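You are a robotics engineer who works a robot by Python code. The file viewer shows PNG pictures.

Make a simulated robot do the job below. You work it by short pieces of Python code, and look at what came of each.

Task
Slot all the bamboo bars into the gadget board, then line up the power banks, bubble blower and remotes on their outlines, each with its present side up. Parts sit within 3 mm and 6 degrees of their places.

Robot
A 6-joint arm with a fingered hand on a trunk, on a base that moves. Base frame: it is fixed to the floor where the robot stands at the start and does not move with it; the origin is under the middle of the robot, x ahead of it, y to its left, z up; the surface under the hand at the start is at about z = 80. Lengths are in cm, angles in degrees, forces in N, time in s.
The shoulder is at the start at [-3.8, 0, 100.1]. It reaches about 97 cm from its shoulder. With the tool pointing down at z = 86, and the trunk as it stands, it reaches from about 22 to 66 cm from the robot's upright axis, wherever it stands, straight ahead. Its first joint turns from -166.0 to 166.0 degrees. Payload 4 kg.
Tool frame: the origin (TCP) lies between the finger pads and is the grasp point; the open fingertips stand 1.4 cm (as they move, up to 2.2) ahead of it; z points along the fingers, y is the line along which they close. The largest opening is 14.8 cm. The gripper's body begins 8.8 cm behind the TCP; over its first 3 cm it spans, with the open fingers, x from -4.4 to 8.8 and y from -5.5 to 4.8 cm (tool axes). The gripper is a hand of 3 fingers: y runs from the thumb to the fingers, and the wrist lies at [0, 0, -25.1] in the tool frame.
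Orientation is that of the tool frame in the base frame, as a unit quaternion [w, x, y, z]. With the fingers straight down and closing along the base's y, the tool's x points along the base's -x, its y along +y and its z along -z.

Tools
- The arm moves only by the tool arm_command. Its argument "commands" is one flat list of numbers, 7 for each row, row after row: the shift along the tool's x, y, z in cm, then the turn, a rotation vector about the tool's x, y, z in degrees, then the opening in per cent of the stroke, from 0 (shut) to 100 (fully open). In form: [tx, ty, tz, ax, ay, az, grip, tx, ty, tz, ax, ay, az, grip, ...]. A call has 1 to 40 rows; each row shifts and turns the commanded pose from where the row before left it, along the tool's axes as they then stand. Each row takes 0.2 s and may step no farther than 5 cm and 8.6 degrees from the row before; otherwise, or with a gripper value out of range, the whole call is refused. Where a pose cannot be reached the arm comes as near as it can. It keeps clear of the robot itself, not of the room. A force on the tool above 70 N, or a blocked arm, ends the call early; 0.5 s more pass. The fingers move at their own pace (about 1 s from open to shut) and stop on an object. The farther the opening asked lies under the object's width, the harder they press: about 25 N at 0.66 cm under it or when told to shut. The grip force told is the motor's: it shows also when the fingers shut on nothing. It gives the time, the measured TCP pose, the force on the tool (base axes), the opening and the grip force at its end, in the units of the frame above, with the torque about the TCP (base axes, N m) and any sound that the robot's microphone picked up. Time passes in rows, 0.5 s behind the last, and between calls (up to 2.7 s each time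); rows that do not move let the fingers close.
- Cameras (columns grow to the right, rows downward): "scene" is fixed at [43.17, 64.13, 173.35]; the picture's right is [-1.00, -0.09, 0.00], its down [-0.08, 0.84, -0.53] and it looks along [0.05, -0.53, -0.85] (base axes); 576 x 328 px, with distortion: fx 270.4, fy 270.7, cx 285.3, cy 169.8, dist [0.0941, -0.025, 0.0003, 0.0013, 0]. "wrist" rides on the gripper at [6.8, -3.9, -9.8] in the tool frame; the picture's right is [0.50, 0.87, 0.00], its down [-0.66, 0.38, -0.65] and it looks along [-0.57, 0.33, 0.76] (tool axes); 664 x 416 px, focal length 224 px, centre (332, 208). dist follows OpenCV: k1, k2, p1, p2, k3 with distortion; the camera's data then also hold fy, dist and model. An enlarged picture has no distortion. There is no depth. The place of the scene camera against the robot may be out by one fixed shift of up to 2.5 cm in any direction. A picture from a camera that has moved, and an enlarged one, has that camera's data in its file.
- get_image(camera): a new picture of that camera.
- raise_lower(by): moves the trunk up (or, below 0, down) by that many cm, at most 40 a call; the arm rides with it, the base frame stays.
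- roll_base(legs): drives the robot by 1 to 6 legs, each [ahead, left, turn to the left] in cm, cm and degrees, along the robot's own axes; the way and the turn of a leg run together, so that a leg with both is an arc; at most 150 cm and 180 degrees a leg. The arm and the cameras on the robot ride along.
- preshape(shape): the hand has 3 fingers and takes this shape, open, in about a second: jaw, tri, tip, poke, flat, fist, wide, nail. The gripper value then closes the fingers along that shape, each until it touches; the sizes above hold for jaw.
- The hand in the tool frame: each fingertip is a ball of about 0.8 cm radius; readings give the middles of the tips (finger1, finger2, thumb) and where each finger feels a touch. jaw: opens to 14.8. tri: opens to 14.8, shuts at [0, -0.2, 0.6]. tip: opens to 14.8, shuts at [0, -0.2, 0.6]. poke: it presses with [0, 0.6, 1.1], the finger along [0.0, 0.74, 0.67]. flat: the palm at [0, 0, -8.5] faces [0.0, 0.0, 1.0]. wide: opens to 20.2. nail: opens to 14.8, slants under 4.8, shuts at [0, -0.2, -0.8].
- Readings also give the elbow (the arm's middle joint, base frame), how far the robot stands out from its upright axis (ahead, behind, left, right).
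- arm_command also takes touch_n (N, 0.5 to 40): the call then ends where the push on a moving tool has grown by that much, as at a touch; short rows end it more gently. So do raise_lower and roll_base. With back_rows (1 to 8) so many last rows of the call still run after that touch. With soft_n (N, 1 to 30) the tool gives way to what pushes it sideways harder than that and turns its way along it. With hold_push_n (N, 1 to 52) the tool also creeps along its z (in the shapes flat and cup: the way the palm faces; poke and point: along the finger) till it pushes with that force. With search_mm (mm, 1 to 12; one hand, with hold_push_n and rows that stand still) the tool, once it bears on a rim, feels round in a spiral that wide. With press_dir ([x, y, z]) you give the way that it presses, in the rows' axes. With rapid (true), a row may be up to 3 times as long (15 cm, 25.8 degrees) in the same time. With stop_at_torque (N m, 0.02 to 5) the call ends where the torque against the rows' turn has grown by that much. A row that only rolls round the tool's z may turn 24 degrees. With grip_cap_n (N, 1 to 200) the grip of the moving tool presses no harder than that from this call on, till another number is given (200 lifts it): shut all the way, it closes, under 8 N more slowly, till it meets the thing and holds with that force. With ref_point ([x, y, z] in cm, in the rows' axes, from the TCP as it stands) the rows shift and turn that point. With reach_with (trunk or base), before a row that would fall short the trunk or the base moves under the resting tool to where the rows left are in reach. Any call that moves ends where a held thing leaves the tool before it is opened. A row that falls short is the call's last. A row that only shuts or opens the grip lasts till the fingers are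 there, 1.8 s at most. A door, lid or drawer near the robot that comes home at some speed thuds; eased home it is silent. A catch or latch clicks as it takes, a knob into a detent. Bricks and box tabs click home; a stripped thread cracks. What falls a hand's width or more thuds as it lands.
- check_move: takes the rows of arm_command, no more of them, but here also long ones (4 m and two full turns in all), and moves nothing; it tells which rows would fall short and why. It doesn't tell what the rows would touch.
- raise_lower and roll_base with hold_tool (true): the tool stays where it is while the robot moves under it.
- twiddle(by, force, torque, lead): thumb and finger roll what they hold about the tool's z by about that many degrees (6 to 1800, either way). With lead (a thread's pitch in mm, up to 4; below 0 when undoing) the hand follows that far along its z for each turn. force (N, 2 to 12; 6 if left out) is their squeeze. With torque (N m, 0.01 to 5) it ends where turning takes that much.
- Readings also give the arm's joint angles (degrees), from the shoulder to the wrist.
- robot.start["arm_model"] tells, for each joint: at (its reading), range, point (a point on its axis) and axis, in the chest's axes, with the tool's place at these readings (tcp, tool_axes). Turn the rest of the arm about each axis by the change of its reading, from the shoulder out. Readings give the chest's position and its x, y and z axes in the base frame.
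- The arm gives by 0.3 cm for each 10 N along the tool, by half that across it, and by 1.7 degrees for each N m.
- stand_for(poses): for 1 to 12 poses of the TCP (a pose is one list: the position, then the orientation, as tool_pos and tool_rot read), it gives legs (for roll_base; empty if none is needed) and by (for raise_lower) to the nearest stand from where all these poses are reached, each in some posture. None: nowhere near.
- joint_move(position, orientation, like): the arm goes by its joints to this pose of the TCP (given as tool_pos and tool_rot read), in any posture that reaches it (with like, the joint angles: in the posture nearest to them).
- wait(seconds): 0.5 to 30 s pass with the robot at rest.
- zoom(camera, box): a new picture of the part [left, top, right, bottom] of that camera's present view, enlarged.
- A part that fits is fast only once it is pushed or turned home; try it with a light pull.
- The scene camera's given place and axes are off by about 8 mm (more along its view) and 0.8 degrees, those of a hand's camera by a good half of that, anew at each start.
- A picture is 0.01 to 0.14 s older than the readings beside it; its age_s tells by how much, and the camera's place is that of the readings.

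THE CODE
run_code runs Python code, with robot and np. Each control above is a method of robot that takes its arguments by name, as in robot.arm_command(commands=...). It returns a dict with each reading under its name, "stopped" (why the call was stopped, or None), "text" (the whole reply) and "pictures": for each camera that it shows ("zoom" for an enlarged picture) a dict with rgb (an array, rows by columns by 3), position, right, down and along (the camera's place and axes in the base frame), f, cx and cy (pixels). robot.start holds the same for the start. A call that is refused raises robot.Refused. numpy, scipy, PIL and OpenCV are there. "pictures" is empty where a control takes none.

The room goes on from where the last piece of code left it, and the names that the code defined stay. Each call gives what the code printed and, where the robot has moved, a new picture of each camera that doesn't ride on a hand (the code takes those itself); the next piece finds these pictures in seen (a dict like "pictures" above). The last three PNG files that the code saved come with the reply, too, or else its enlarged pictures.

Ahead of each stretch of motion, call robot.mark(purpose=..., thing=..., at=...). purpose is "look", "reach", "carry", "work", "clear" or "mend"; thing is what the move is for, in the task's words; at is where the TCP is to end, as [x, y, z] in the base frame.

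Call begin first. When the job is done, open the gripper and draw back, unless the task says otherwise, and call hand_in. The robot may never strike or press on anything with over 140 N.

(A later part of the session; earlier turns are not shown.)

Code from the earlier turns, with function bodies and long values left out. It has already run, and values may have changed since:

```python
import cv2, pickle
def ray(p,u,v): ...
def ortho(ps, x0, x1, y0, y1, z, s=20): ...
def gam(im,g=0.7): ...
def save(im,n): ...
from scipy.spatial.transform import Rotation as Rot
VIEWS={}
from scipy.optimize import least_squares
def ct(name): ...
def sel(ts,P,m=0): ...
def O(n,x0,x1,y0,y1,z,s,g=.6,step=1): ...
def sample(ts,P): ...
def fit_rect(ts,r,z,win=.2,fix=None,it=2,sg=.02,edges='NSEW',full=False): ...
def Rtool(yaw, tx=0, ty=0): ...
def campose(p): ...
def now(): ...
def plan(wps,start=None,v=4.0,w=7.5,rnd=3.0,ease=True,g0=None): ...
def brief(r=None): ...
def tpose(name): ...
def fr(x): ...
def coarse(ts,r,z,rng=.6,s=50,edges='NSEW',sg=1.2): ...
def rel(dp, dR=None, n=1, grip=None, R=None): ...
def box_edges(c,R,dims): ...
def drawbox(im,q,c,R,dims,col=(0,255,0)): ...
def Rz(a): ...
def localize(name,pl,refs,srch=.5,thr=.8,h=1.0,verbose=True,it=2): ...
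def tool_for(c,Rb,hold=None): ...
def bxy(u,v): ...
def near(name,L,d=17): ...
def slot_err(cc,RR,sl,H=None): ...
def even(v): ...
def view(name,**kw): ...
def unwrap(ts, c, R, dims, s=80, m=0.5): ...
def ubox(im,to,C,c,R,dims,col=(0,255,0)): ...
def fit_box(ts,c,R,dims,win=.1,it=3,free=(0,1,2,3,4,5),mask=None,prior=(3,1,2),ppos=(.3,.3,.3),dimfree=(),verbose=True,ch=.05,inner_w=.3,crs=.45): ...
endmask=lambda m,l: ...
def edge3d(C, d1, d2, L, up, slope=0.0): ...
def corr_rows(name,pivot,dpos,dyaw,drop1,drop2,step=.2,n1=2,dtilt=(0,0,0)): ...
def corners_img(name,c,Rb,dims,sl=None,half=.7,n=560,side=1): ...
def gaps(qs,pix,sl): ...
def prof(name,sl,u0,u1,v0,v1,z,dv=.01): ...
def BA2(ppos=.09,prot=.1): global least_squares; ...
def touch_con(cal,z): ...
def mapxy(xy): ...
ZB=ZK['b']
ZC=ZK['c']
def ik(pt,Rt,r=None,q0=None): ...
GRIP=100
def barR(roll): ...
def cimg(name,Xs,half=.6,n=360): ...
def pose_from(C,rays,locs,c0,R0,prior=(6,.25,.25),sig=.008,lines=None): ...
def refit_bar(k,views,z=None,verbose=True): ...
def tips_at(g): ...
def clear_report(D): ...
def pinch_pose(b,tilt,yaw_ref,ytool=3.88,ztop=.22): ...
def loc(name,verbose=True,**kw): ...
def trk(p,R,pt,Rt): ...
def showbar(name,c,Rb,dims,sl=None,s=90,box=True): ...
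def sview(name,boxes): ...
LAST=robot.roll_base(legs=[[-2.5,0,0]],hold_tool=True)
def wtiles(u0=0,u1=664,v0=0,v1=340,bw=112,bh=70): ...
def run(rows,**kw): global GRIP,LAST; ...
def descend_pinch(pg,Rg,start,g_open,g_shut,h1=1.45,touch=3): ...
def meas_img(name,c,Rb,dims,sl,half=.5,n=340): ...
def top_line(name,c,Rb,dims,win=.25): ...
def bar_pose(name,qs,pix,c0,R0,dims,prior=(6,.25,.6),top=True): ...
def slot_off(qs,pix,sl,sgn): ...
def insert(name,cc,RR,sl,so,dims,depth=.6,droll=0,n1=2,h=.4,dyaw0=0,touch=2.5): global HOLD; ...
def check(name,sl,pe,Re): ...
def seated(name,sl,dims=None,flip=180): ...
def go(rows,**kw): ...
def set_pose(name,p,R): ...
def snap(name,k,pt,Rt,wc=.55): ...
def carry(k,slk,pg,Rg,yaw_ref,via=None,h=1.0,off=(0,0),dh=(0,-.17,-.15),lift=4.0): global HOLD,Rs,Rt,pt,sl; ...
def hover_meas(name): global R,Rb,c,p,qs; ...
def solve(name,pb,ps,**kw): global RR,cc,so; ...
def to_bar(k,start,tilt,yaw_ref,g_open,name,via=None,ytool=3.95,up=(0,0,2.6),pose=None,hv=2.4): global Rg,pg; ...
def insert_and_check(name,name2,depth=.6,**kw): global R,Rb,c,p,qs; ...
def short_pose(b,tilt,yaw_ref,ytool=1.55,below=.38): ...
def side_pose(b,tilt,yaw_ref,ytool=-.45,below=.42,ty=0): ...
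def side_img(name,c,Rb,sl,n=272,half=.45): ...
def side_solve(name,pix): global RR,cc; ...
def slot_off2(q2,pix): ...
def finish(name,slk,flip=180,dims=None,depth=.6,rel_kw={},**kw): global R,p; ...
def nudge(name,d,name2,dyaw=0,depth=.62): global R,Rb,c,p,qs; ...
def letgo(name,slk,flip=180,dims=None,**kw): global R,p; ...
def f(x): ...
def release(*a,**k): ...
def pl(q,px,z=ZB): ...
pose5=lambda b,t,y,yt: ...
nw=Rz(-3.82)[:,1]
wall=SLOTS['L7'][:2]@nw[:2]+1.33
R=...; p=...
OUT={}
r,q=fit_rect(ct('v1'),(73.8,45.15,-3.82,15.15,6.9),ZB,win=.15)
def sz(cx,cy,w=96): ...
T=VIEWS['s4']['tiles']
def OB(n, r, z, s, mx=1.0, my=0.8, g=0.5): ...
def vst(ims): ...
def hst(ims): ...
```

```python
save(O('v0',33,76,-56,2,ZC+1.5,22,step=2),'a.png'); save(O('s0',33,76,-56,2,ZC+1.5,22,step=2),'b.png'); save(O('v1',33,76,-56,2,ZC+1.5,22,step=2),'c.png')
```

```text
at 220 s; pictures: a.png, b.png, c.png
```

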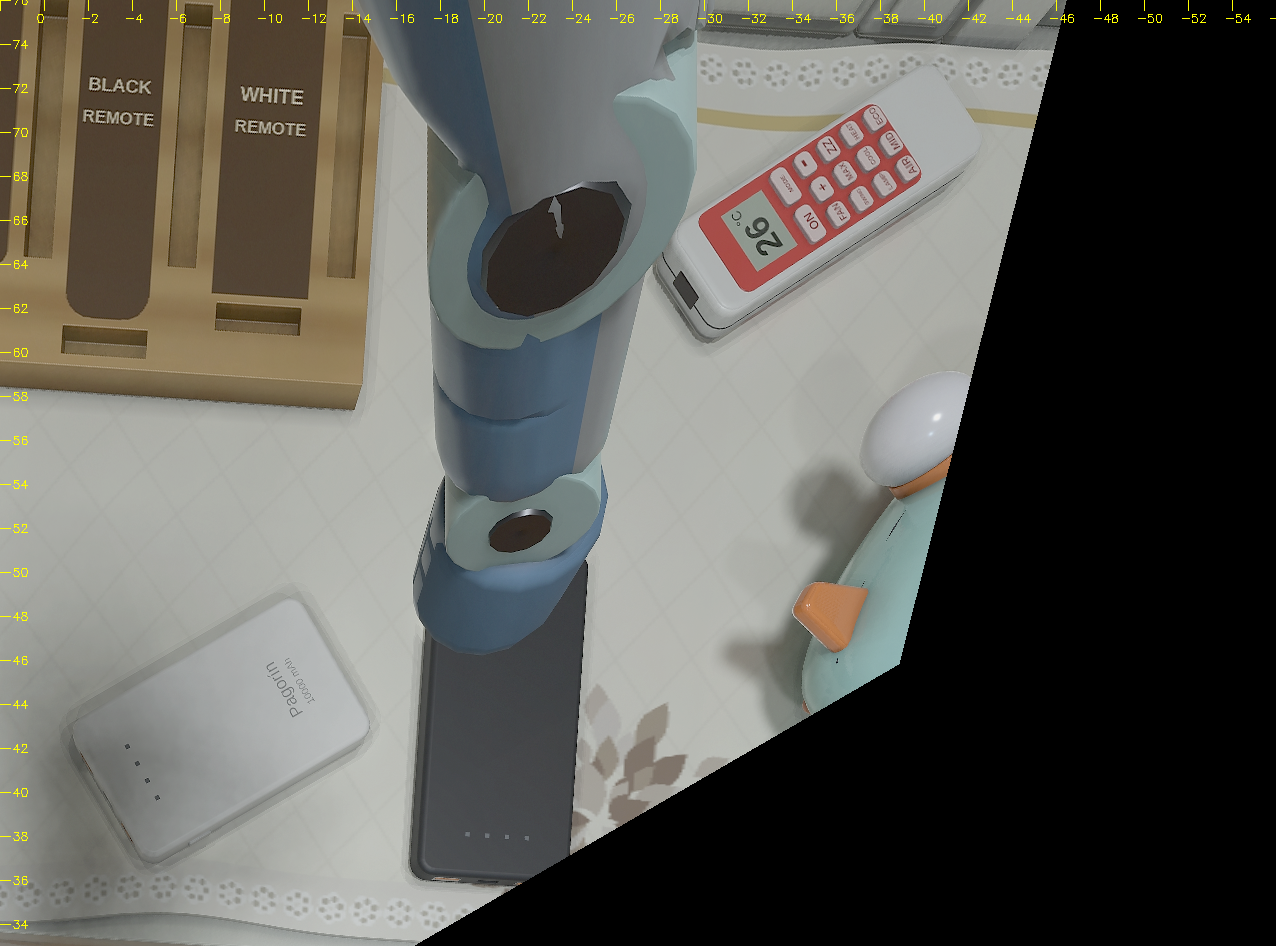

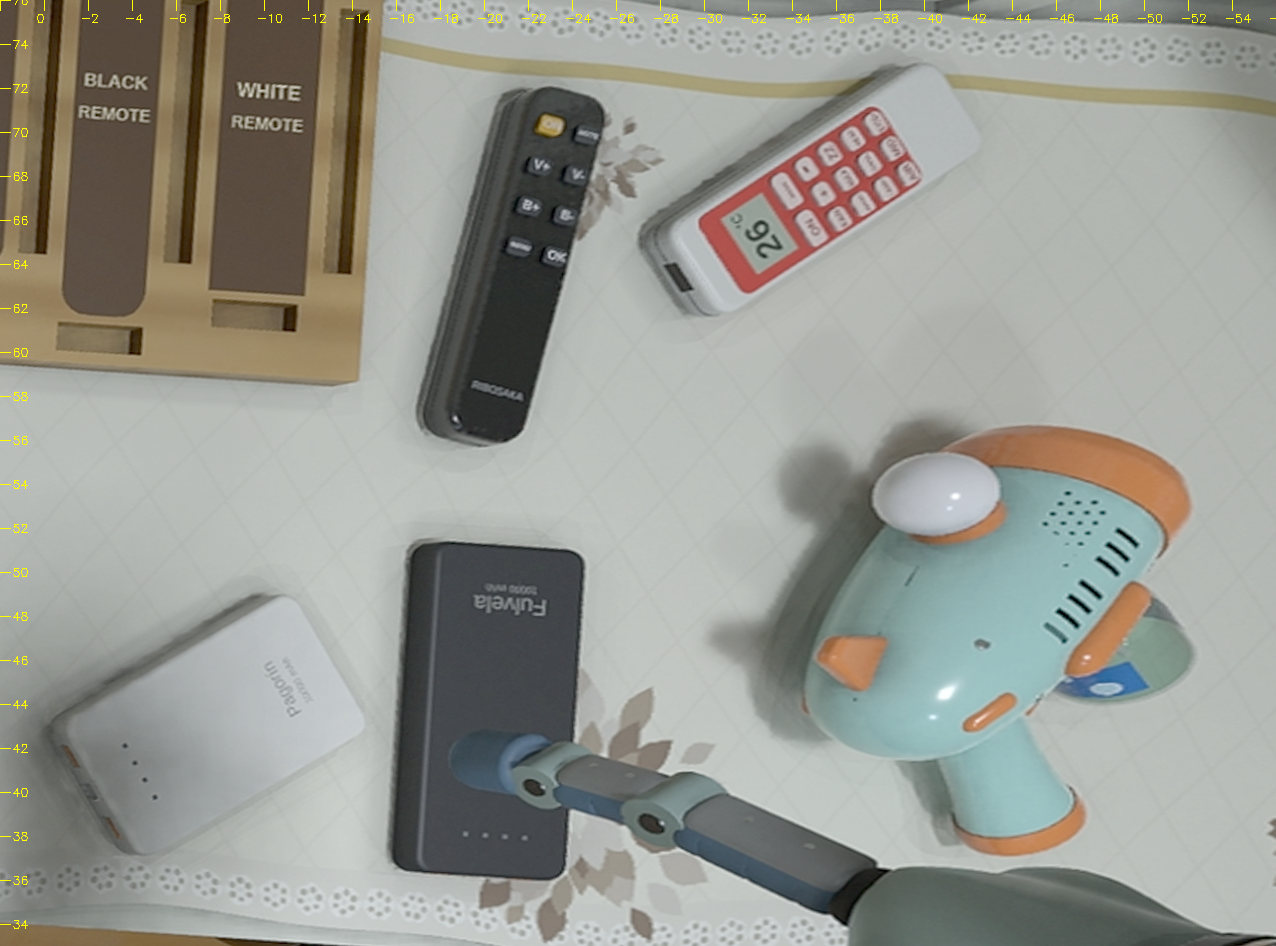

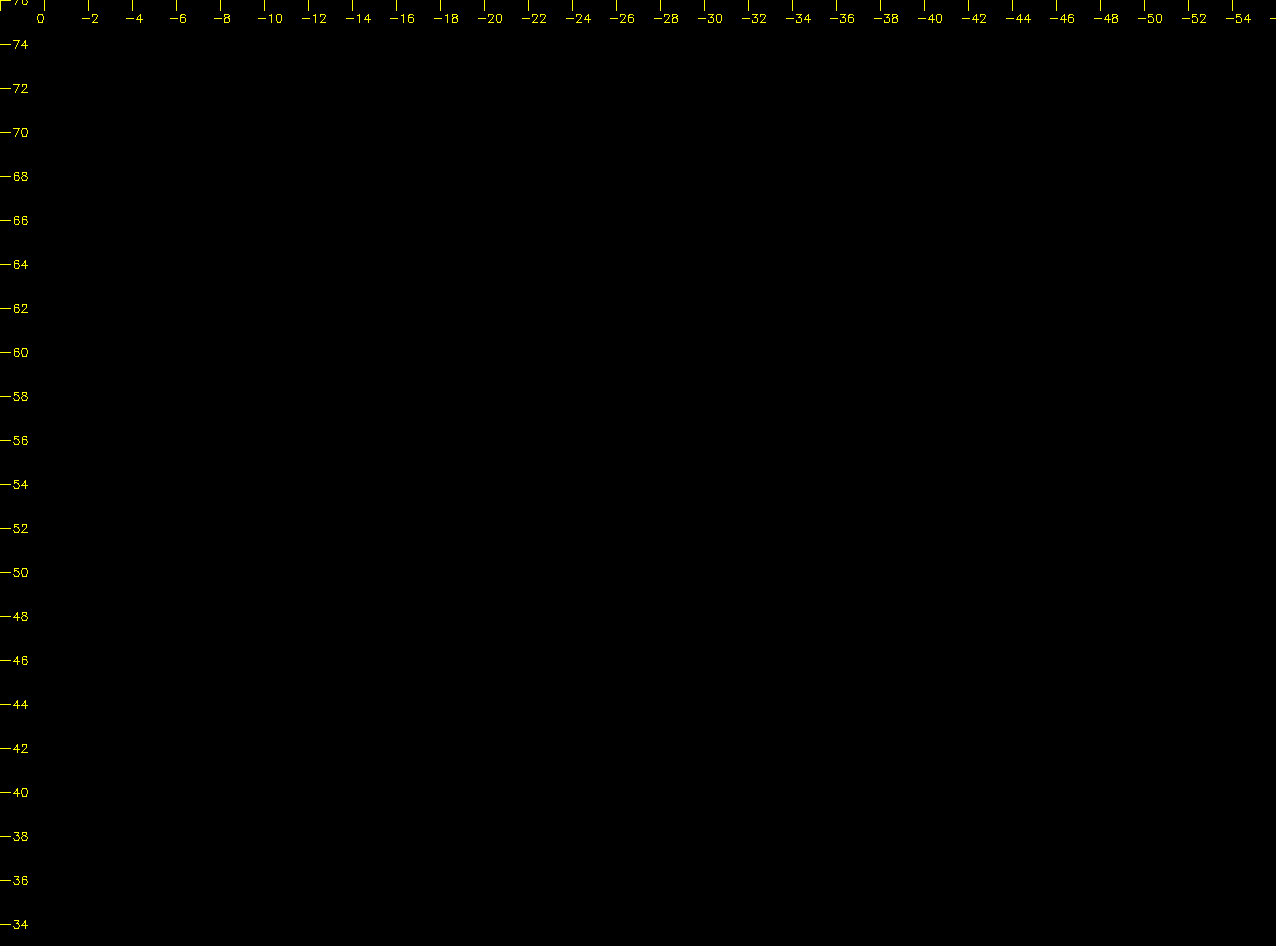

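```python
def patchz(n,c,half,z,s=30):
    t=sel(ct(n),[[c[0]+a,c[1]+b,z] for a in(-half,half) for b in(-half,half)],30)
    if not len(t): return None
    I=ortho(t,c[0]-half,c[0]+half,c[1]-half,c[1]+half,z,s).astype(np.float32).mean(2)
    if (I==0).mean()>.02: return None
    I=np.log(I+8); return cv2.GaussianBlur(I,(0,0),1.2)-cv2.GaussianBlur(I,(0,0),8)
def height(c,half,n1,n2,z0):
    # shift between two ortho patches -> height and leftover
    z=z0
    for it in range(3):
        a=patchz(n1,c,half,z); b=patchz(n2,c,half+.7,z)
        if a is None or b is None: return None
        m=cv2.matchTemplate(b,a,cv2.TM_CCOEFF_NORMED); _,mx,_,(u,v)=cv2.minMaxLoc(m)
        if not(0<u<m.shape[1]-1 and 0<v<m.shape[0]-1): return None
        du=.5*(m[v,u-1]-m[v,u+1])/(m[v,u-1]-2*m[v,u]+m[v,u+1]); dv=.5*(m[v-1,u]-m[v+1,u])/(m[v-1,u]-2*m[v,u]+m[v+1,u])
        d=-np.array([v+dv-(m.shape[0]-1)/2,u+du-(m.shape[1]-1)/2])/30
        C1,C2=ct(n1)[0]['position'],ct(n2)[0]['position']; g=(C2[:2]-c)/(C2[2]-z)-(C1[:2]-c)/(C1[2]-z)
        dz=-(d@g)/(g@g); z+=dz
    return round(z-ZC,2),round(float(mx),2),round(float(np.linalg.norm(d+g*dz)),2),round(float(np.linalg.norm(g)),1)
for nm,c_,h_,pairs in [('WB',(44.7,-11),1.3,[('s0','v0'),('s0','d1'),('s0','p1'),('s0','i1')]),('WBled',(41,-4.4),1.3,[('s0','v0'),('s0','d1')]),('KBled',(38,-20.5),1.5,[('s0','v0'),('s4','v0')]),('KBt',(48.7,-21.2),1.6,[('s0','d1'),('s0','k2')]),
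    ('RR',(65.2,-32.5),1.2,[('s0','v0')]),('KR',(58.2,-20.5),1.1,[('s0','o2'),('s0','o4'),('s0','k2'),('s0','d2')]),('KRb',(66,-22.6),1.3,[('s0','o2'),('s0','o4'),('s0','k2')]),('WR',(47,47),1.6,[('s4','v2'),('s4','c1'),('s4','b1'),('s4','v1'),('s4','p2'),('s4','b2'),('s4','k1'),('s4','f1')])]:
    for a,b in pairs: print(nm,a,b,height(np.array(c_),h_,a,b,ZC+1.6 if nm!='WR' else ZC+2))
```

```text
WB s0 v0 (np.float64(1.4), 0.89, 0.03, 0.8)
WB s0 d1 None
WB s0 p1 None
WB s0 i1 (np.float64(1.48), 0.9, 0.12, 1.1)
WBled s0 v0 (np.float64(1.38), 0.96, 0.03, 0.9)
WBled s0 d1 None
KBled s0 v0 (np.float64(1.37), 0.94, 0.04, 0.6)
KBled s4 v0 (np.float64(1.38), 0.92, 0.01, 0.6)
KBt s0 d1 None
KBt s0 k2 None
RR s0 v0 (np.float64(1.64), 0.95, 0.04, 0.9)
KR s0 o2 None
KR s0 o4 None
KR s0 k2 None
KR s0 d2 None
KRb s0 o2 (np.float64(1.79), 0.69, 0.01, 0.7)
KRb s0 o4 (np.float64(1.62), 0.81, 0.06, 0.7)
KRb s0 k2 None
WR s4 v2 None
WR s4 c1 None
WR s4 b1 None
WR s4 v1 None
WR s4 p2 (np.float64(1.84), 0.91, 0.05, 2.0)
WR s4 b2 None
WR s4 k1 None
WR s4 f1 (np.float64(2.56), 0.21, 0.12, 1.4)
at 220 s; pictures: none, as the robot has not moved
```

```python
def tray(name,u,v):
    f=VIEWS[name]['full']; p_,R_=campose(f); return R_.T@(np.array(f['position'])-p_),R_.T@ray({k:(np.array(x) if isinstance(x,list) else x) for k,x in f.items()},u,v)
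for n,pts in (('p4',[(196,180),(265,165),(186,335)]),('o5',[(135,177),(149,119),(170,335)])):
    for u,v in pts:
        C_,d=tray(n,u,v); print(n,[(C_+d*(w-C_[0])/d[0]).round(2) for w in(.9,1.1)])
for n in('e5','e6','e7','p3'):
    p_,R_=tpose(n); print(n,p_.round(1),'wall: tcp',(wall-p_@nw).round(2),'wrist',(wall-(p_-25.1*R_[:,2])@nw).round(2),'j7',(wall-(p_-18*R_[:,2])@nw).round(2),R_[:,0].round(2),R_[:,2].round(2))
save(np.vstack([np.hstack([t['rgb'] for t in VIEWS[k]['tiles'][:2]]) for k in('s2','s3')]),'a.png')
```

```text
p4 [array([ 0.9 , -5.77, -3.49]), array([ 1.1 , -5.71, -3.7 ])]
p4 [array([ 0.9 , -3.97, -0.94]), array([ 1.1 , -3.97, -1.24])]
p4 [array([ 0.9 , -4.03, -7.97]), array([ 1.1 , -4.03, -8.03])]
o5 [array([ 0.9 , -7.07, -4.31]), array([ 1.1 , -6.96, -4.49])]
o5 [array([ 0.9 , -8.32, -1.37]), array([ 1.1 , -8.17, -1.65])]
o5 [array([ 0.9 , -4.31, -8.02]), array([ 1.1 , -4.3 , -8.07])]
e5 [73.4 45.5 84.8] wall: tcp 5.81 wrist 6.92 j7 6.6 [-1.    0.07  0.  ] [ 0.    0.04 -1.  ]
e6 [73.7 46.2 83.5] wall: tcp 5.11 wrist 5.97 j7 5.73 [-1.    0.07  0.  ] [ 0.    0.03 -1.  ]
e7 [73.5 45.7 83.6] wall: tcp 5.57 wrist 6.52 j7 6.25 [-1.    0.07 -0.  ] [ 0.    0.04 -1.  ]
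p3 [64.7 45.7 83.5] wall: tcp 6.18 wrist 7.67 j7 7.25 [-0.05 -1.   -0.06] [ 0.07  0.05 -1.  ]
at 220 s; pictures: a.png
```

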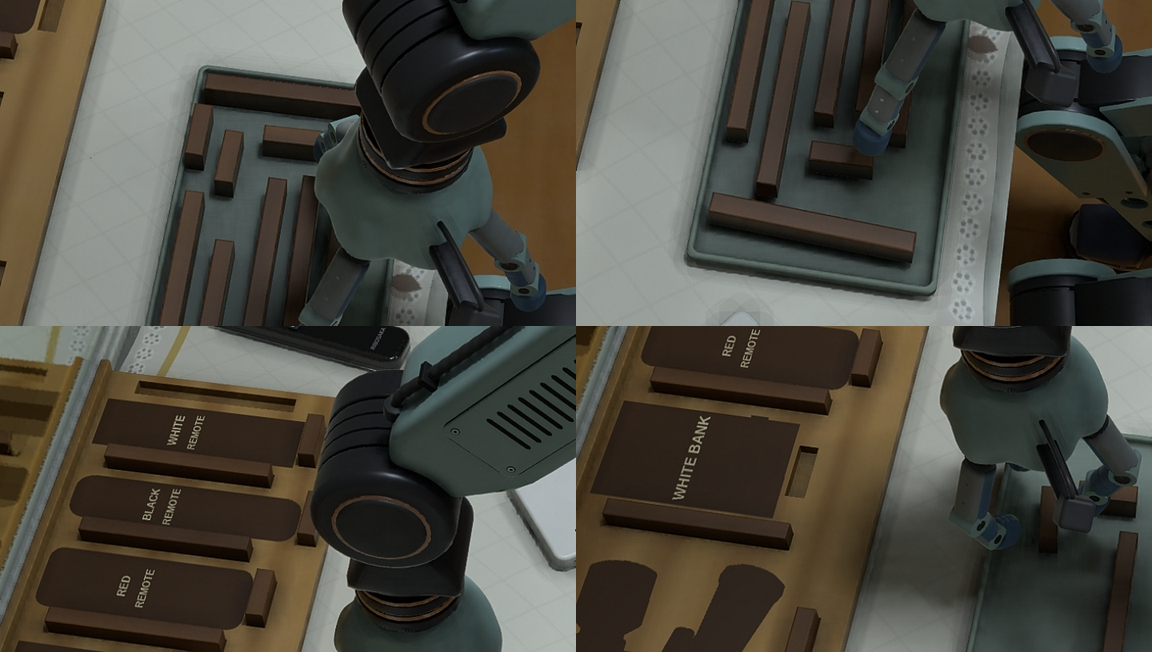

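```python
from scipy.signal import find_peaks
from scipy.ndimage import gaussian_filter1d
# gadget: L,W,T, corner radius, edge radius
GD=dict(WB=[12.15,7.25,1.39,.8,.3],KB=[15.15,6.85,1.38,.8,.3],RR=[14.48,4.98,1.62,1.0,.45],KR=[16.42,3.8,1.55,1.3,.45],WR=[14.95,4.38,1.84,.8,.35])
GP=dict(WB=[43.0,-7.9,-58.],KB=[43.7,-20.5,-3.],RR=[66.6,-35.5,-55.],KR=[63.9,-21.6,-13.],WR=[46.8,47.0,-42.5])
def gsides(c,R,g,C):
    # for each straight side: the fillet axis that makes the silhouette, its ends and outward direction
    L,W,T,rc,rho=g; out=[]
    for nm,ax,sg in(('W',1,1),('E',1,-1),('N',0,1),('S',0,-1)):
        hw=(W if ax==1 else L)/2; hl=(L if ax==1 else W)/2-rc; n=sg*R[:,ax]; e=R[:,1-ax]
        top=(C-c)@n<hw
        out.append((nm,c+n*(hw-rho)+R[:,2]*(T/2-rho)*(1 if top else -1),e,hl,n,top))
    return out
def gedges(name,c,R,g,win=.25,sides='NSEW',tops=False,step=.6,sg=2.5):
    ts=ct(name); C=ts[0]['position']; ob=[]
    for nm,a,e,hl,n,top in gsides(c,R,g,C):
        if nm not in sides or(tops and not top): continue
        for t in np.linspace(-hl+.25,hl-.25,max(3,int(2*hl/step))):
            m=a+e*t; nn=np.cross(e,m-C); nn/=np.linalg.norm(nn); nn*=np.sign(nn@n); m=m+nn*g[4]
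            o=np.arange(-win-.1,win+.1,.005); P=m+e*np.linspace(-.22,.22,9)[:,None,None]+nn*o[None,:,None]
            tt=sel(ts,P[::4,::40].reshape(-1,3),20)
            if not len(tt): continue
            I,ok=sample(tt,P)
            if not ok.all(): continue
            G=np.linalg.norm(gaussian_filter1d(np.log(I+8).mean(0),sg,axis=0,order=1),axis=1)/.005; G=G*(np.abs(o)<=win); pk,_=find_peaks(G)
            if not len(pk): continue
            j=pk[G[pk].argmax()]; d=m+nn*o[j]-C; ob.append((nm,d/np.linalg.norm(d),G[j],C,m+nn*o[j]))
    return ob
def gres(ob,c,R,g):
    r=[]; S_={}
    for nm,d,w,C,_ in ob:
        key=tuple(C)
        if key not in S_: S_[key]={s[0]:s for s in gsides(c,R,g,C)}
        _,a,e,hl,n,top=S_[key][nm]; nn=np.cross(e,d); nn/=np.linalg.norm(nn); nn*=np.sign(nn@n); r.append(nn@(C-a)-g[4])
    return np.array(r)
def gfit(names,c,R,g,free=(0,1,5),win=.3,it=3,dimfree=(),prior=(.3,.3,.3,3,3,3),extra=None,verbose=True,**kw):
    c=np.array(c,float); g=np.array(g,float); c0,R0=c.copy(),R.copy()
    for k in range(it):
        ob=sum([gedges(n,c,R,g,win,**kw) for n in names],[]); w=np.sqrt(np.array([min(o[2],4)/4 for o in ob]))
        def pose(y):
            x=np.zeros(11); x[list(free)+[6+i for i in dimfree]]=y; return c+x[:3],R@Rot.from_rotvec(np.radians(x[3:6])).as_matrix(),g+x[6:]
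        def f(y):
            c_,R_,g_=pose(y); r=gres(ob,c_,R_,g_)/.015*w; r=np.sign(r)*np.sqrt(4*np.log1p(r*r/4))
            return np.r_[r,np.r_[c_-c0,np.degrees(Rot.from_matrix(R0.T@R_).as_rotvec())]/prior,(g_-g)/.3,[] if extra is None else extra(c_,R_)]
        best=None
        s=least_squares(lambda y:np.r_[(lambda r:np.sign(r)*np.sqrt(np.abs(r)+1e-4)-np.sign(r)*.01)(gres(ob,*pose(y)))*w*10,y*.3],np.zeros(len(free)+len(dimfree))) if k==0 and extra is None else None
        s=least_squares(f,np.zeros(len(free)+len(dimfree)) if s is None else s.x); c,R,g=pose(s.x); win=max(.07,win*.5)
    r=gres(ob,c,R,g)
    if verbose: print({nm:'%d/%d'%(sum(abs(x)<.03 for x,o in zip(r,ob) if o[0]==nm),sum(o[0]==nm for o in ob)) for nm in 'NSEW'},c.round(3),Rot.from_matrix(R).as_euler('ZYX',degrees=True).round(2),g.round(2))
    return c,R,g
def gsurf(g,n=14):
    L,W,T,rc,rho=g; P=[]
    for i,(sx,sy) in enumerate(((1,1),(-1,1),(-1,-1),(1,-1))):
        for a in np.radians(np.linspace(0,90,n)+90*i):
            for b in np.radians(np.linspace(-90,90,13)):
                rr=rc-rho+rho*np.cos(b); P.append([sx*(L/2-rc)+rr*np.cos(a),sy*(W/2-rc)+rr*np.sin(a),np.sign(b+1e-9)*(T/2-rho)+rho*np.sin(b)])
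    return np.array(P)
def gtop(name,c,R,g,s=60,mx=1.5,my=1.5,gm=.55):
    # picture rectified on the gadget's top face
    L,W=g[0]/2+mx,g[1]/2+my; u=np.arange(-L,L,1/s)+.5/s; v=np.arange(W,-W,-1/s)-.5/s; o=c+R[:,2]*g[2]/2
    P=o+u[None,:,None]*R[:,0]+v[:,None,None]*R[:,1]; ts=ct(name); C=ts[0]['position']
    I,ok=sample(sel(ts,P[::max(1,len(v)//6),::max(1,len(u)//8)].reshape(-1,3),50),P)
    def to(X):
        X=np.atleast_2d(X); Y=C+(X-C)*(((o-C)@R[:,2])/((X-C)@R[:,2]))[:,None]; Y=(Y-o)@R; return np.c_[(Y[:,0]+L)*s-.5,(W-Y[:,1])*s-.5]
    return gam(I.astype(np.uint8),gm).copy(),to
def dash(im,Q,col,on=10,off=14,closed=True):
    Q=np.vstack([Q,Q[:1]]) if closed else Q; d=np.r_[0,np.cumsum(np.linalg.norm(np.diff(Q,axis=0),axis=1))]
    for t in np.arange(0,d[-1]-on,on+off):
        tt=np.linspace(t,t+on,4); cv2.polylines(im,[np.round(np.c_[np.interp(tt,d,Q[:,0]),np.interp(tt,d,Q[:,1])]*16).astype(np.int32)],False,col,1,cv2.LINE_AA,4)
def gshow(name,c,R,g,out=None,**kw):
    im,to=gtop(name,c,R,g,**kw); Q=cv2.convexHull(to(c+gsurf(g)@R.T).astype(np.float32))[:,0]; dash(im,Q,(0,255,0))
    if out is not None: dash(im,to(np.r_[out[:2],ZB]+np.array([[a*out[3]/2,b*out[4]/2,0] for a,b in((1,1),(-1,1),(-1,-1),(1,-1))])@Rz(out[2]).T),(255,0,0))
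    return im
ims=[]
for k,vs in (('WB',['v0','s0']),('KB',['s4','s0'])):
    c_,R_,g_=gfit(vs,[*GP[k][:2],ZC+GD[k][2]/2],Rz(GP[k][2]),GD[k],win=.4); GP[k]=[c_[0],c_[1],Rot.from_matrix(R_).as_euler('ZYX',degrees=True)[0]]
    ims.append(hst([gshow(n,c_,R_,g_,s=38) for n in vs]))
save(vst(ims),'a.png')
```

```text
{'N': '9/18', 'S': '8/18', 'E': '16/34', 'W': '17/34'} [42.999 -8.045 81.256] [-59.73   0.     0.  ] [12.15  7.25  1.39  0.8   0.3 ]
{'N': '16/16', 'S': '7/16', 'E': '0/44', 'W': '33/44'} [ 43.678 -20.882  81.251] [-3.58  0.    0.  ] [15.15  6.85  1.38  0.8   0.3 ]
at 220 s; pictures: a.png
```

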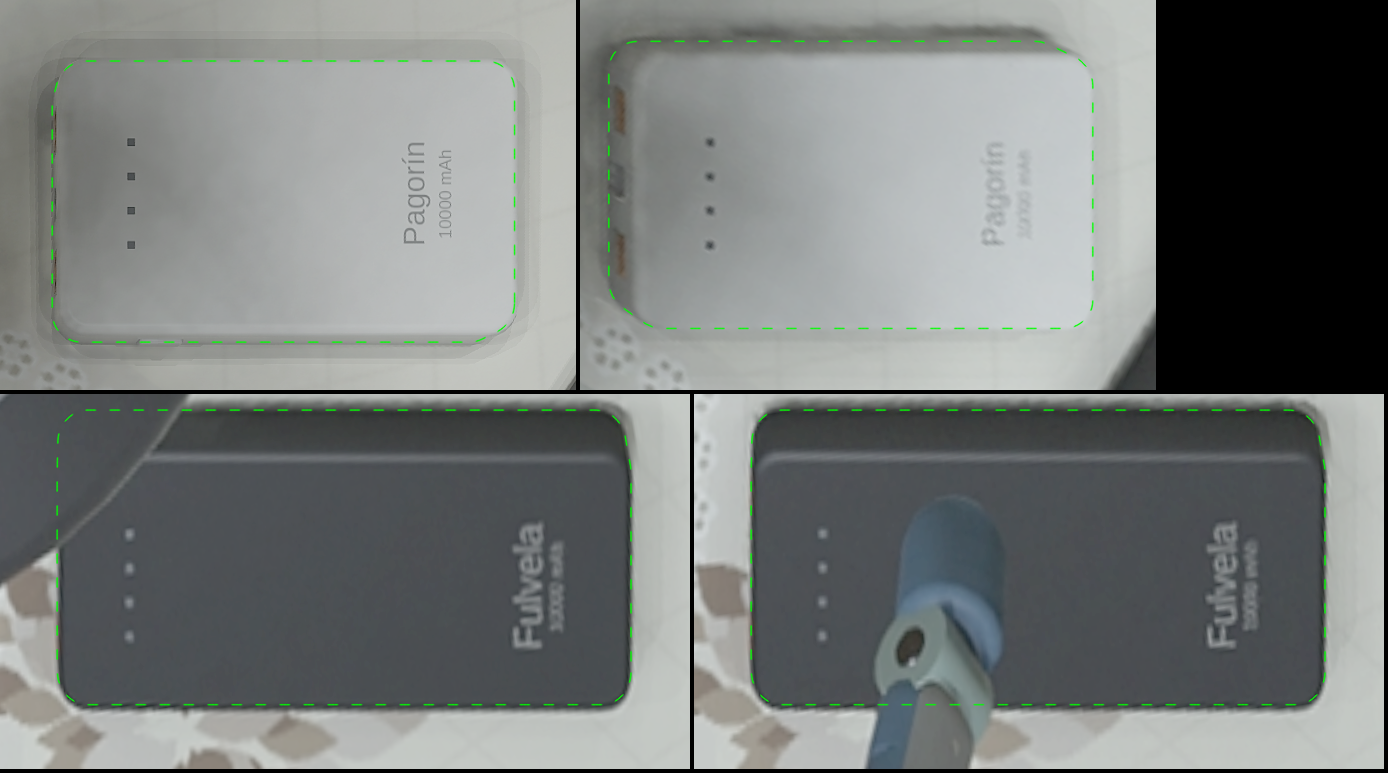

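```python
GP['KB'][1]-=.1
def gpose(k,h=1.0,zs=.84,dx=0,tx=0,pad=.72):
    x,y,yaw=GP[k]; r=(GD[k][1]+2*pad)/1.5; Rg=Rtool(yaw+180,tx)
    return np.array([x,y,ZC+h])+Rz(yaw)@[dx,0,0]-Rg@[0,-.25*r,zs],Rg,(r-.8)*2/.202
pg,Rg,gc=gpose('WB'); print(pg,gc)
robot.mark(purpose='reach',thing='white power bank',at=pg.round(1).tolist())
rows,D=plan([(p+[0,0,1.4],R,GRIP,.8),(p+[-.5,-1,4],R,GRIP,1.6),(p+[-2.5,-6,6],Rz(-8)@R,GRIP),(pg+[1.5,3,6.5],Rg,60),(pg+[0,0,3],Rg,60,1.6)],start=(p,R),rnd=2)
print(len(rows)); go(rows); brief()
p,R=loc('q1'); trk(p,R,pg+[0,0,3],Rg)
k='WB'; c_,R_=np.r_[GP[k][:2],ZC+GD[k][2]/2],Rz(GP[k][2])
save(gshow('q1',c_,R_,GD[k],s=70),'a.png'); save(gam(VIEWS['q1']['full']['rgb'],.8),'b.png')
```

```text
[44.2499086  -7.31485068 82.40073662] 49.43894389438943
28
t 226.1 stop None p [43.96 -7.09 85.55] F [-0.7, 0.0, 0.0] M [0.02, -0.03, 0.01] gap 12.0 ff 0.0 tips [[5.87, 3.44, 0.59], [-5.86, 3.37, 0.61], [-0.02, -6.81, 0.6]] {}
too few 0
track [-0.289  0.226  0.152] [0.19 0.12 0.13]
at 226 s; pictures: scene, a.png, b.png
```

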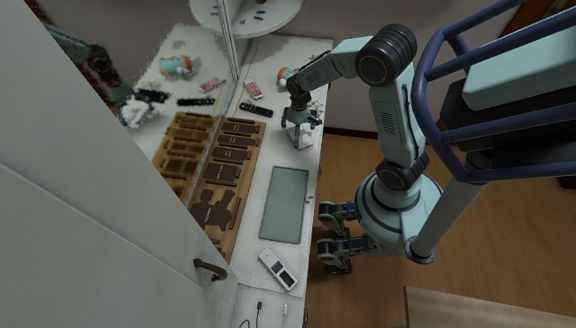

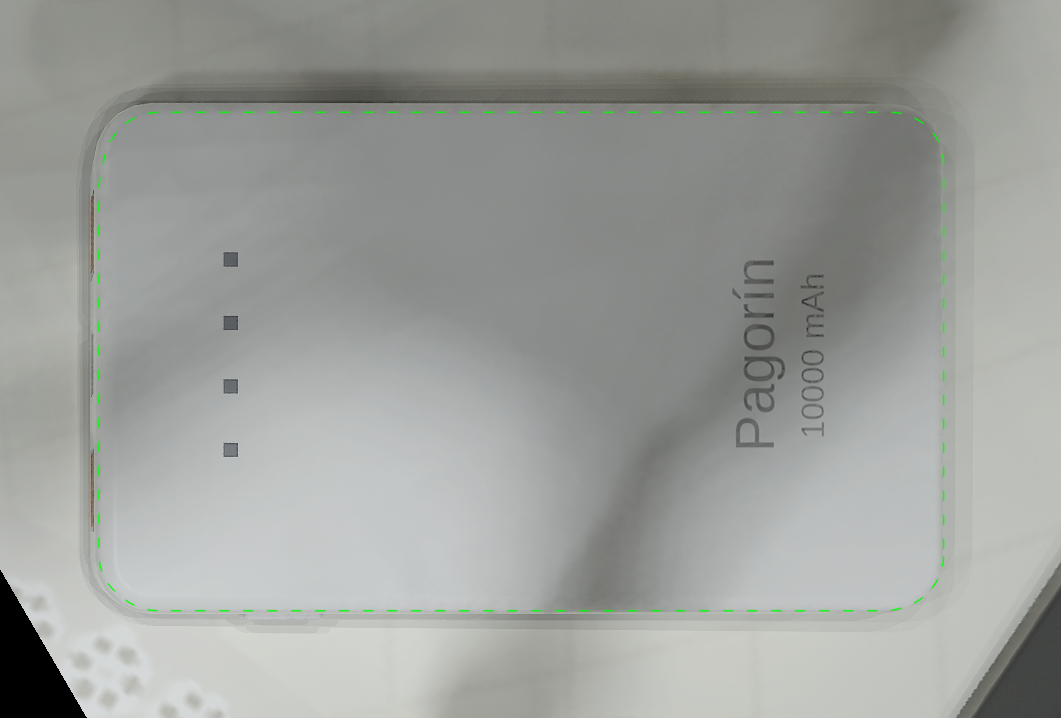

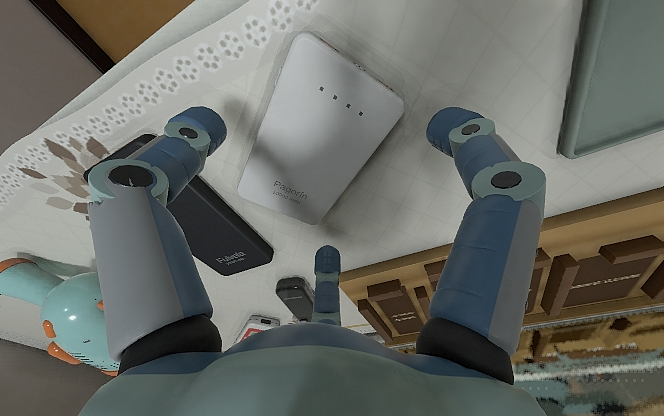

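```python
GT={}  # gadget -> (view, c, R) that serves as the template
GF=dict(WB=[(-4.17,1.35,.45),(-4.17,.45,.45),(-4.17,-.45,.45),(-4.17,-1.35,.45),(3.6,-.8,.7),(3.6,0,.7),(3.6,.8,.7)])
def gpatch(name,c,R,g,u,v,half,s=60,dz=0):
    t=(np.arange(int(round(2*half*s)))+.5)/s-int(round(2*half*s))/s/2
    P=c+R[:,2]*(g[2]/2+dz)+(u+t)[None,:,None]*R[:,0]+(v+t)[:,None,None]*R[:,1]
    tt=sel(ct(name),P[::len(t)//2,::len(t)//2].reshape(-1,3),30)
    if not len(tt): return None
    I,ok=sample(tt,P)
    if not ok.all(): return None
    I=np.log(I.astype(np.float32).mean(2)+8); return (cv2.GaussianBlur(I,(0,0),1.5)-cv2.GaussianBlur(I,(0,0),10)).astype(np.float32)
def gmatch(k,name,c,R,srch=.4,thr=.65,s=60):
    g=GD[k]; out=[]; C=ct(name)[0]['position']
    for f_ in GF[k]:
        u,v,h=f_[:3]; dz=f_[3] if len(f_)>3 else 0
        a=gpatch(*GT[k],g,u,v,h+srch,dz=dz); b=gpatch(name,c,R,g,u,v,h+srch,dz=dz)
        if a is None or b is None: continue
        n=int(round(srch*s)); m=cv2.matchTemplate(b,a[n:-n,n:-n],cv2.TM_CCOEFF_NORMED); _,mx,_,(i,j)=cv2.minMaxLoc(m)
        if mx<thr or not(0<i<2*n and 0<j<2*n): continue
        di=.5*(m[j,i-1]-m[j,i+1])/(m[j,i-1]-2*m[j,i]+m[j,i+1]); dj=.5*(m[j-1,i]-m[j+1,i])/(m[j-1,i]-2*m[j,i]+m[j+1,i])
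        X=c+R@[u+(i+di-n)/s,v+(j+dj-n)/s,g[2]/2+dz]; d=X-C; out.append((np.array([u,v,g[2]/2+dz]),d/np.linalg.norm(d),C,mx))
    return out
def gtrack(k,name,c,R,free=(0,1,2,3,4,5),prior=(.5,.5,.5,2,2,3),srch=.42,edges=None,verbose=True,sig=.012):
    c0,R0=np.array(c,float),R.copy(); c=c0.copy()
    for it in range(3):
        ms=gmatch(k,name,c,R,srch if it==0 else .2)
        def ex(c_,R_):
            r=np.concatenate([np.cross(c_+R_@l-C,d) for l,d,C,mx in ms])/sig if ms else np.zeros(0); return np.sign(r)*np.sqrt(9*np.log1p(r*r/9)) if it else r
        ob=gedges(name,c,R,GD[k],.1,**edges) if edges is not None and it else []; w=np.sqrt(np.array([min(o[2],4)/4 for o in ob]))
        def pose(y):
            x=np.zeros(6); x[list(free)]=y; return c+x[:3],R@Rot.from_rotvec(np.radians(x[3:])).as_matrix()
        def f(y):
            c_,R_=pose(y); r=gres(ob,c_,R_,GD[k])/.04*w if ob else np.zeros(0); r=np.sign(r)*np.sqrt(np.log1p(r*r))
            return np.r_[ex(c_,R_),r,np.r_[c_-c0,np.degrees(Rot.from_matrix(R0.T@R_).as_rotvec())]/prior]
        c,R=pose(least_squares(f,np.zeros(len(free))).x)
    if verbose: print(name,'feat',len(ms),'/',len(GF[k]),'rms',round(float(np.sqrt(np.mean(ex(c,R)**2))*sig),3) if ms else None,'edge res',{nm:round(float(np.median([x for x,o in zip(gres(ob,c,R,GD[k]),ob) if o[0]==nm])),2) for nm in 'NSEW' if any(o[0]==nm for o in ob)},c.round(3),Rot.from_matrix(R).as_euler('ZYX',degrees=True).round(2))
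    return c,R
def gsnap(k,name):
    # move the view so that the gadget is where it is known to lie
    c_,R_=np.r_[GP[k][:2],ZC+GD[k][2]/2],Rz(GP[k][2]); c2,R2=gtrack(k,name,c_,R_,prior=(.5,.5,.5,.25,.25,.6))
    p_,Rt_=tpose(name); dR=R_@R2.T; set_pose(name,c_+dR@(p_-c2),dR@Rt_); return tpose(name)
GP['WB'][:2]=np.array(GP['WB'][:2])+.03*Rz(GP['WB'][2])[:2,1]
c_,R_=np.r_[GP[k][:2],ZC+GD[k][2]/2],Rz(GP[k][2]); GT['WB']=('v0',c_,R_)
p,R=gsnap('WB','q1'); pg,Rg,gc=gpose('WB'); trk(p,R,pg+[0,0,3],Rg)
print(gfit(['q1'],c_,R_,GD[k],free=(0,1),dimfree=(1,),win=.15,sides='NEW')[2])
save(gshow('q1',c_,R_,GD[k],s=70),'a.png')
```

```text
q1 feat 7 / 7 rms 0.001 edge res {} [42.95  -7.873 81.337] [-5.976e+01 -3.000e-02  1.000e-02]
track [-0.239  0.053  0.071] [0.21 0.14 0.16]
{'N': '9/9', 'S': '0/0', 'E': '13/17', 'W': '17/17'} [43.038 -8.078 81.256] [-59.73   0.     0.  ] [12.15  7.37  1.39  0.8   0.3 ]
[12.15        7.37025381  1.39        0.8         0.3       ]
at 226 s; pictures: a.png
```

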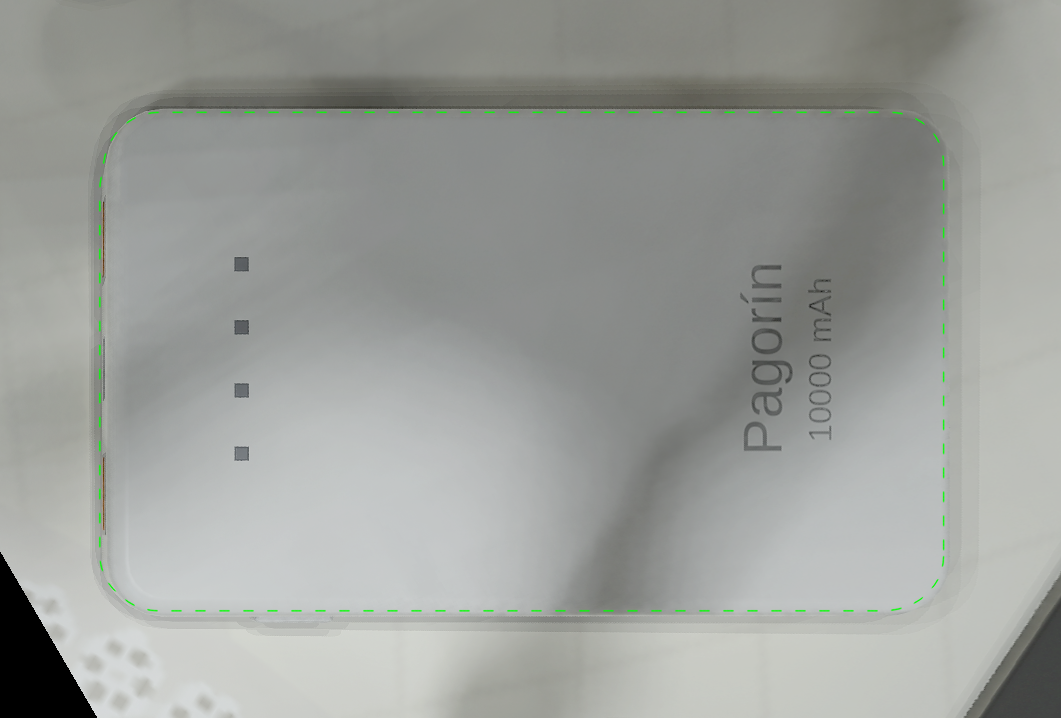

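```python
GT['WB']=('q1',c_,R_); GD['WB']=[12.17,7.28,1.39,.8,.2]
pg,Rg,gc=gpose('WB',h=.92)
rows,D=plan([(pg+[0,0,1.7],Rg,59,.7),(pg,Rg,59,.5)],start=(p,R),rnd=1)
run(rows,touch_n=3); brief()
if LAST['stopped'] is None:
    run([[0]*6+[52],[0]*6+[45.5]],grip_cap_n=14); brief()
    view('q2'); set_pose('q2',pg,Rg); c2,R2=gtrack('WB','q2',c_,R_)
    print('in tool',(Rg.T@(c2-pg)).round(3),Rot.from_matrix(R_.T@R2).as_euler('xyz',degrees=True).round(2))
    save(gshow('q2',c2,R2,GD[k],s=70,mx=2,my=2.5),'a.png')
```

```text
t 227.9 stop None p [44.34 -7.3  82.43] F [0.5, 0.4, -0.5] M [0.0, -0.02, -0.01] gap 12.0 ff 0.0 tips [[5.87, 3.44, 0.59], [-5.86, 3.37, 0.61], [-0.02, -6.81, 0.6]] {}
t 229.6 stop None p [44.34 -7.31 82.44] F [0.2, 0.8, 0.0] M [0.01, -0.03, 0.01] gap 9.78 ff 13.4 tips [[4.83, 2.79, 0.59], [-4.63, 2.91, 0.61], [0.02, -5.86, 0.62]] {'touch': [[4.72, 2.08, 0.58], [-4.69, 2.18, 0.61], [-0.08, -5.07, 0.57]]}
q2 feat 7 / 7 rms 0.001 edge res {} [42.982 -8.009 81.191] [-59.46   0.15   0.3 ]
in tool [ 0.04 -1.48  1.13] [0.3  0.15 0.27]
at 230 s; pictures: scene, a.png
```

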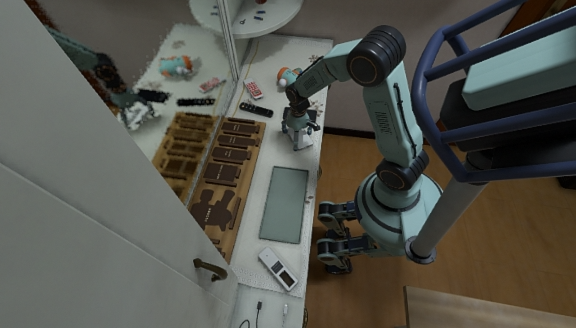

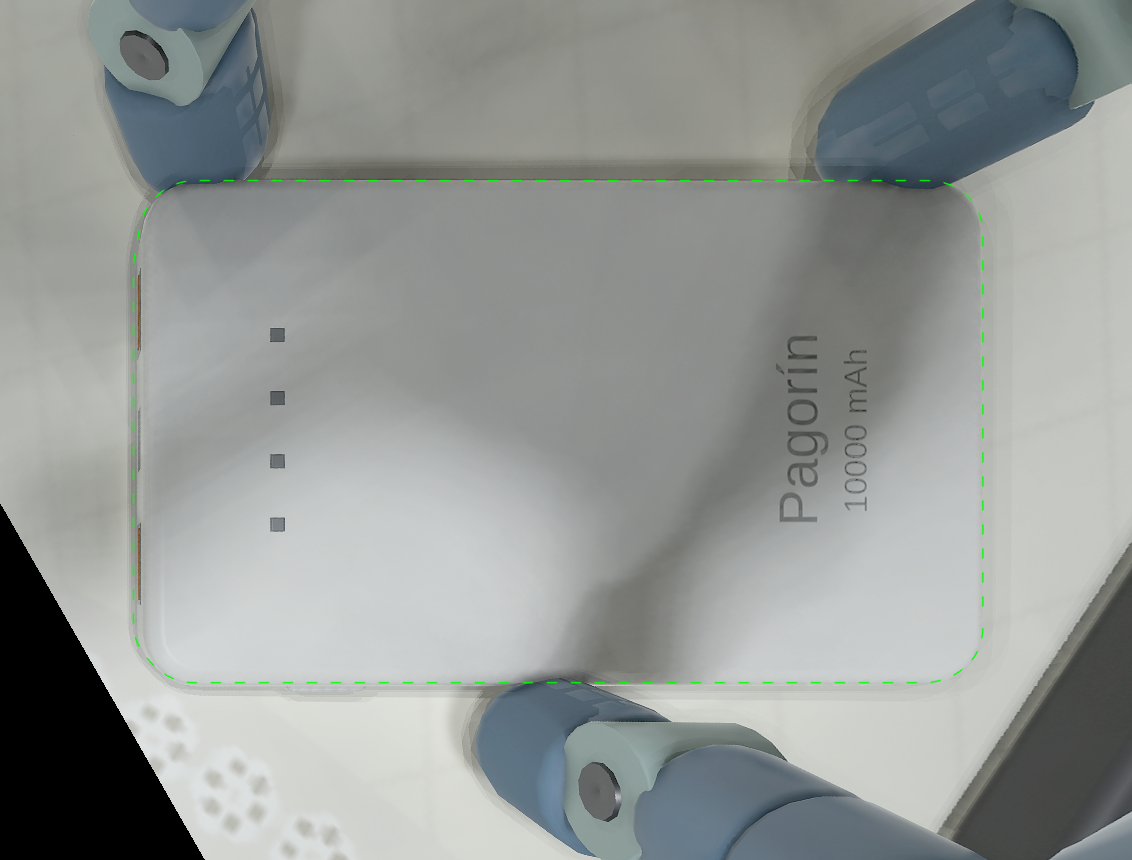

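```python
HOLD=(Rg.T@(c2-pg),Rg.T@R2,np.array(GD[k][:3]))
pt,Rt=tool_for(np.r_[OUT['WB'][:2],ZB+.9+GD[k][2]/2],Rz(-3.82))
robot.mark(purpose='carry',thing='white power bank',at=pt.round(1).tolist())
run(rel([0,0,.3],None,1,R=Rg)+rel([0,0,1.0],None,2,R=Rg)); brief()
p,R=pg+[0,0,1.3],Rg
view('q3'); set_pose('q3',p,R); c3,R3=gtrack('WB','q3',p+R@HOLD[0],R@HOLD[1])
print('in tool',(R.T@(c3-p)).round(3),Rot.from_matrix(R_.T@R3).as_euler('xyz',degrees=True).round(2))
save(gshow('q3',c3,R3,GD[k],s=50,mx=2,my=2.5),'a.png')
```

```text
t 230.7 stop None p [44.34 -7.37 83.64] F [0.1, -0.1, -1.7] M [0.02, -0.03, 0.01] gap 9.04 ff 1.1 tips [[4.22, 2.68, 0.59], [-4.33, 2.68, 0.61], [0.02, -5.86, 0.62]] {'touch': [[4.21, 2.04, 0.56], [-4.3, 2.12, 0.59], [0.15, -5.19, 0.49]]}
q3 feat 7 / 7 rms 0.001 edge res {} [42.893 -8.084 82.411] [-59.57   0.61  -0.11]
in tool [ 0.02  -1.594  1.21 ] [-0.11  0.61  0.16]
at 231 s; pictures: scene, a.png
```

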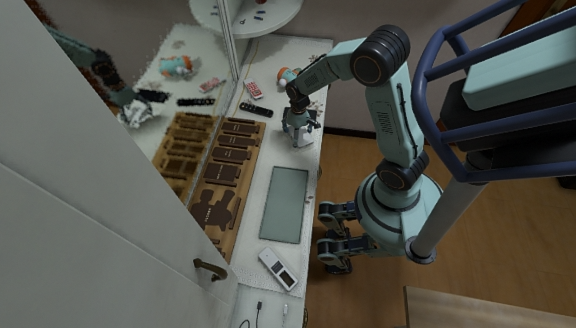

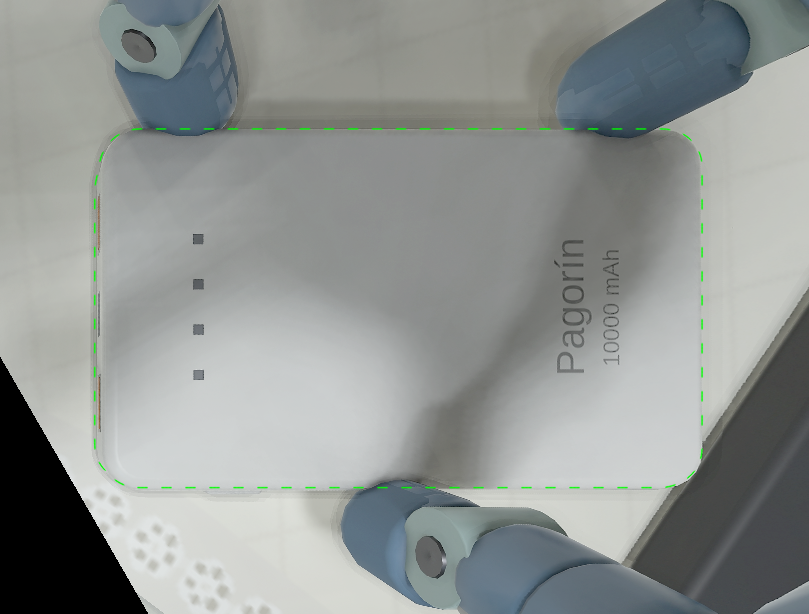

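```python
LAST=robot.wait(seconds=0.5); brief(); print(LAST['mean force'])
view('q4'); set_pose('q4',p,R); c4,R4=gtrack('WB','q4',c3,R3)
print('in tool',(R.T@(c4-p)).round(3),Rot.from_matrix(R_.T@R4).as_euler('xyz',degrees=True).round(2))
save(gshow('q4',c4,R4,GD[k],s=40,mx=2,my=2.5),'a.png')
```

```text
t 231.2 stop None p [44.29 -7.24 83.6 ] F [0.4, -0.8, 0.2] M [0.0, 0.01, -0.01] gap 9.08 ff 0.0 tips [[4.54, 2.57, 0.6], [-4.6, 2.56, 0.62], [0.04, -5.44, 0.57]] {}
[0.02, 0.07, -1.07]
q4 feat 7 / 7 rms 0.001 edge res {} [42.95  -7.894 81.199] [-56.41   0.56   0.1 ]
in tool [ 0.155 -1.449  2.422] [0.1  0.56 3.31]
at 231 s; pictures: scene, a.png
```

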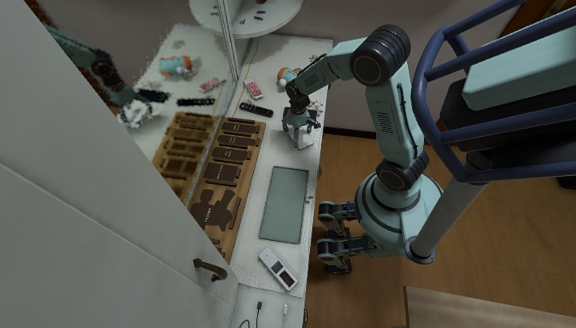

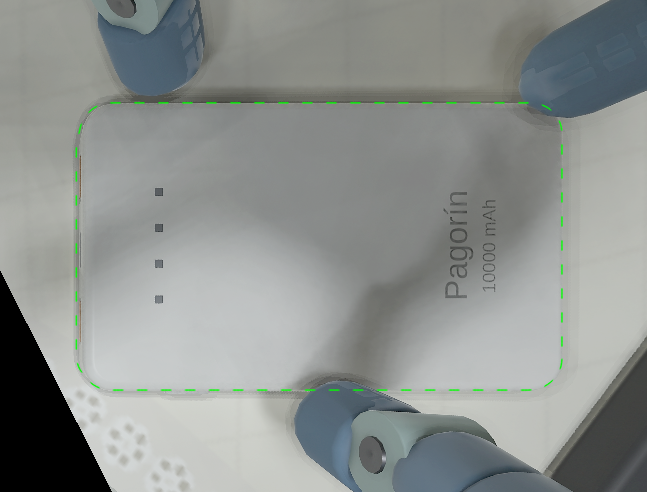

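```python
GP['WB']=[c4[0],c4[1],Rot.from_matrix(R4).as_euler('ZYX',degrees=True)[0]]
p=p+[0,0,.055]
def ypose(k,h=1.0,pad=.76,delta=0,flip=0):
    x,y,yaw=GP[k]; yaw+=flip; L,W=GD[k][:2]; r=(W/2+pad)/.866; Rg=Rtool(yaw+210)
    return np.array([x,y,ZC+h+.6])+Rz(yaw)@[-L/2-pad+r,0,0],Rg,(r-.8)*2/.202
pg,Rg,gc=ypose('WB'); print(pg,gc)
robot.mark(purpose='mend',thing='white power bank',at=pg.round(1).tolist())
rows,D=plan([(p+[0,0,.5],R,48,.8),(pg+[0,0,1.9],Rg,52,1),(pg,Rg,52,.5)],start=(p,R),rnd=.8); print(len(rows))
run(rows,touch_n=3); brief()
c_,R_=np.r_[GP[k][:2],ZC+GD[k][2]/2],Rz(GP[k][2])
view('q5'); set_pose('q5',pg,Rg); p,R=gsnap('WB','q5'); trk(p,R,pg,Rg)
save(gshow('q5',c_,R_,GD[k],s=55,mx=3.5,my=3),'a.png')
```

```text
[41.97436065 -6.42439199 82.16073662] 42.384469393821604
10
t 233.8 stop None p [42.01 -6.4  82.2 ] F [0.3, -0.3, -0.5] M [-0.01, -0.01, 0.03] gap 10.43 ff 0.0 tips [[5.15, 3.02, 0.63], [-5.18, 2.98, 0.58], [-0.03, -6.01, 0.58]] {}
q5 feat 7 / 7 rms 0.002 edge res {} [42.933 -7.986 81.188] [-56.75   0.16   0.06]
track [0.007 0.089 0.063] [-0.17 -0.04  0.34]
at 234 s; pictures: scene, a.png
```

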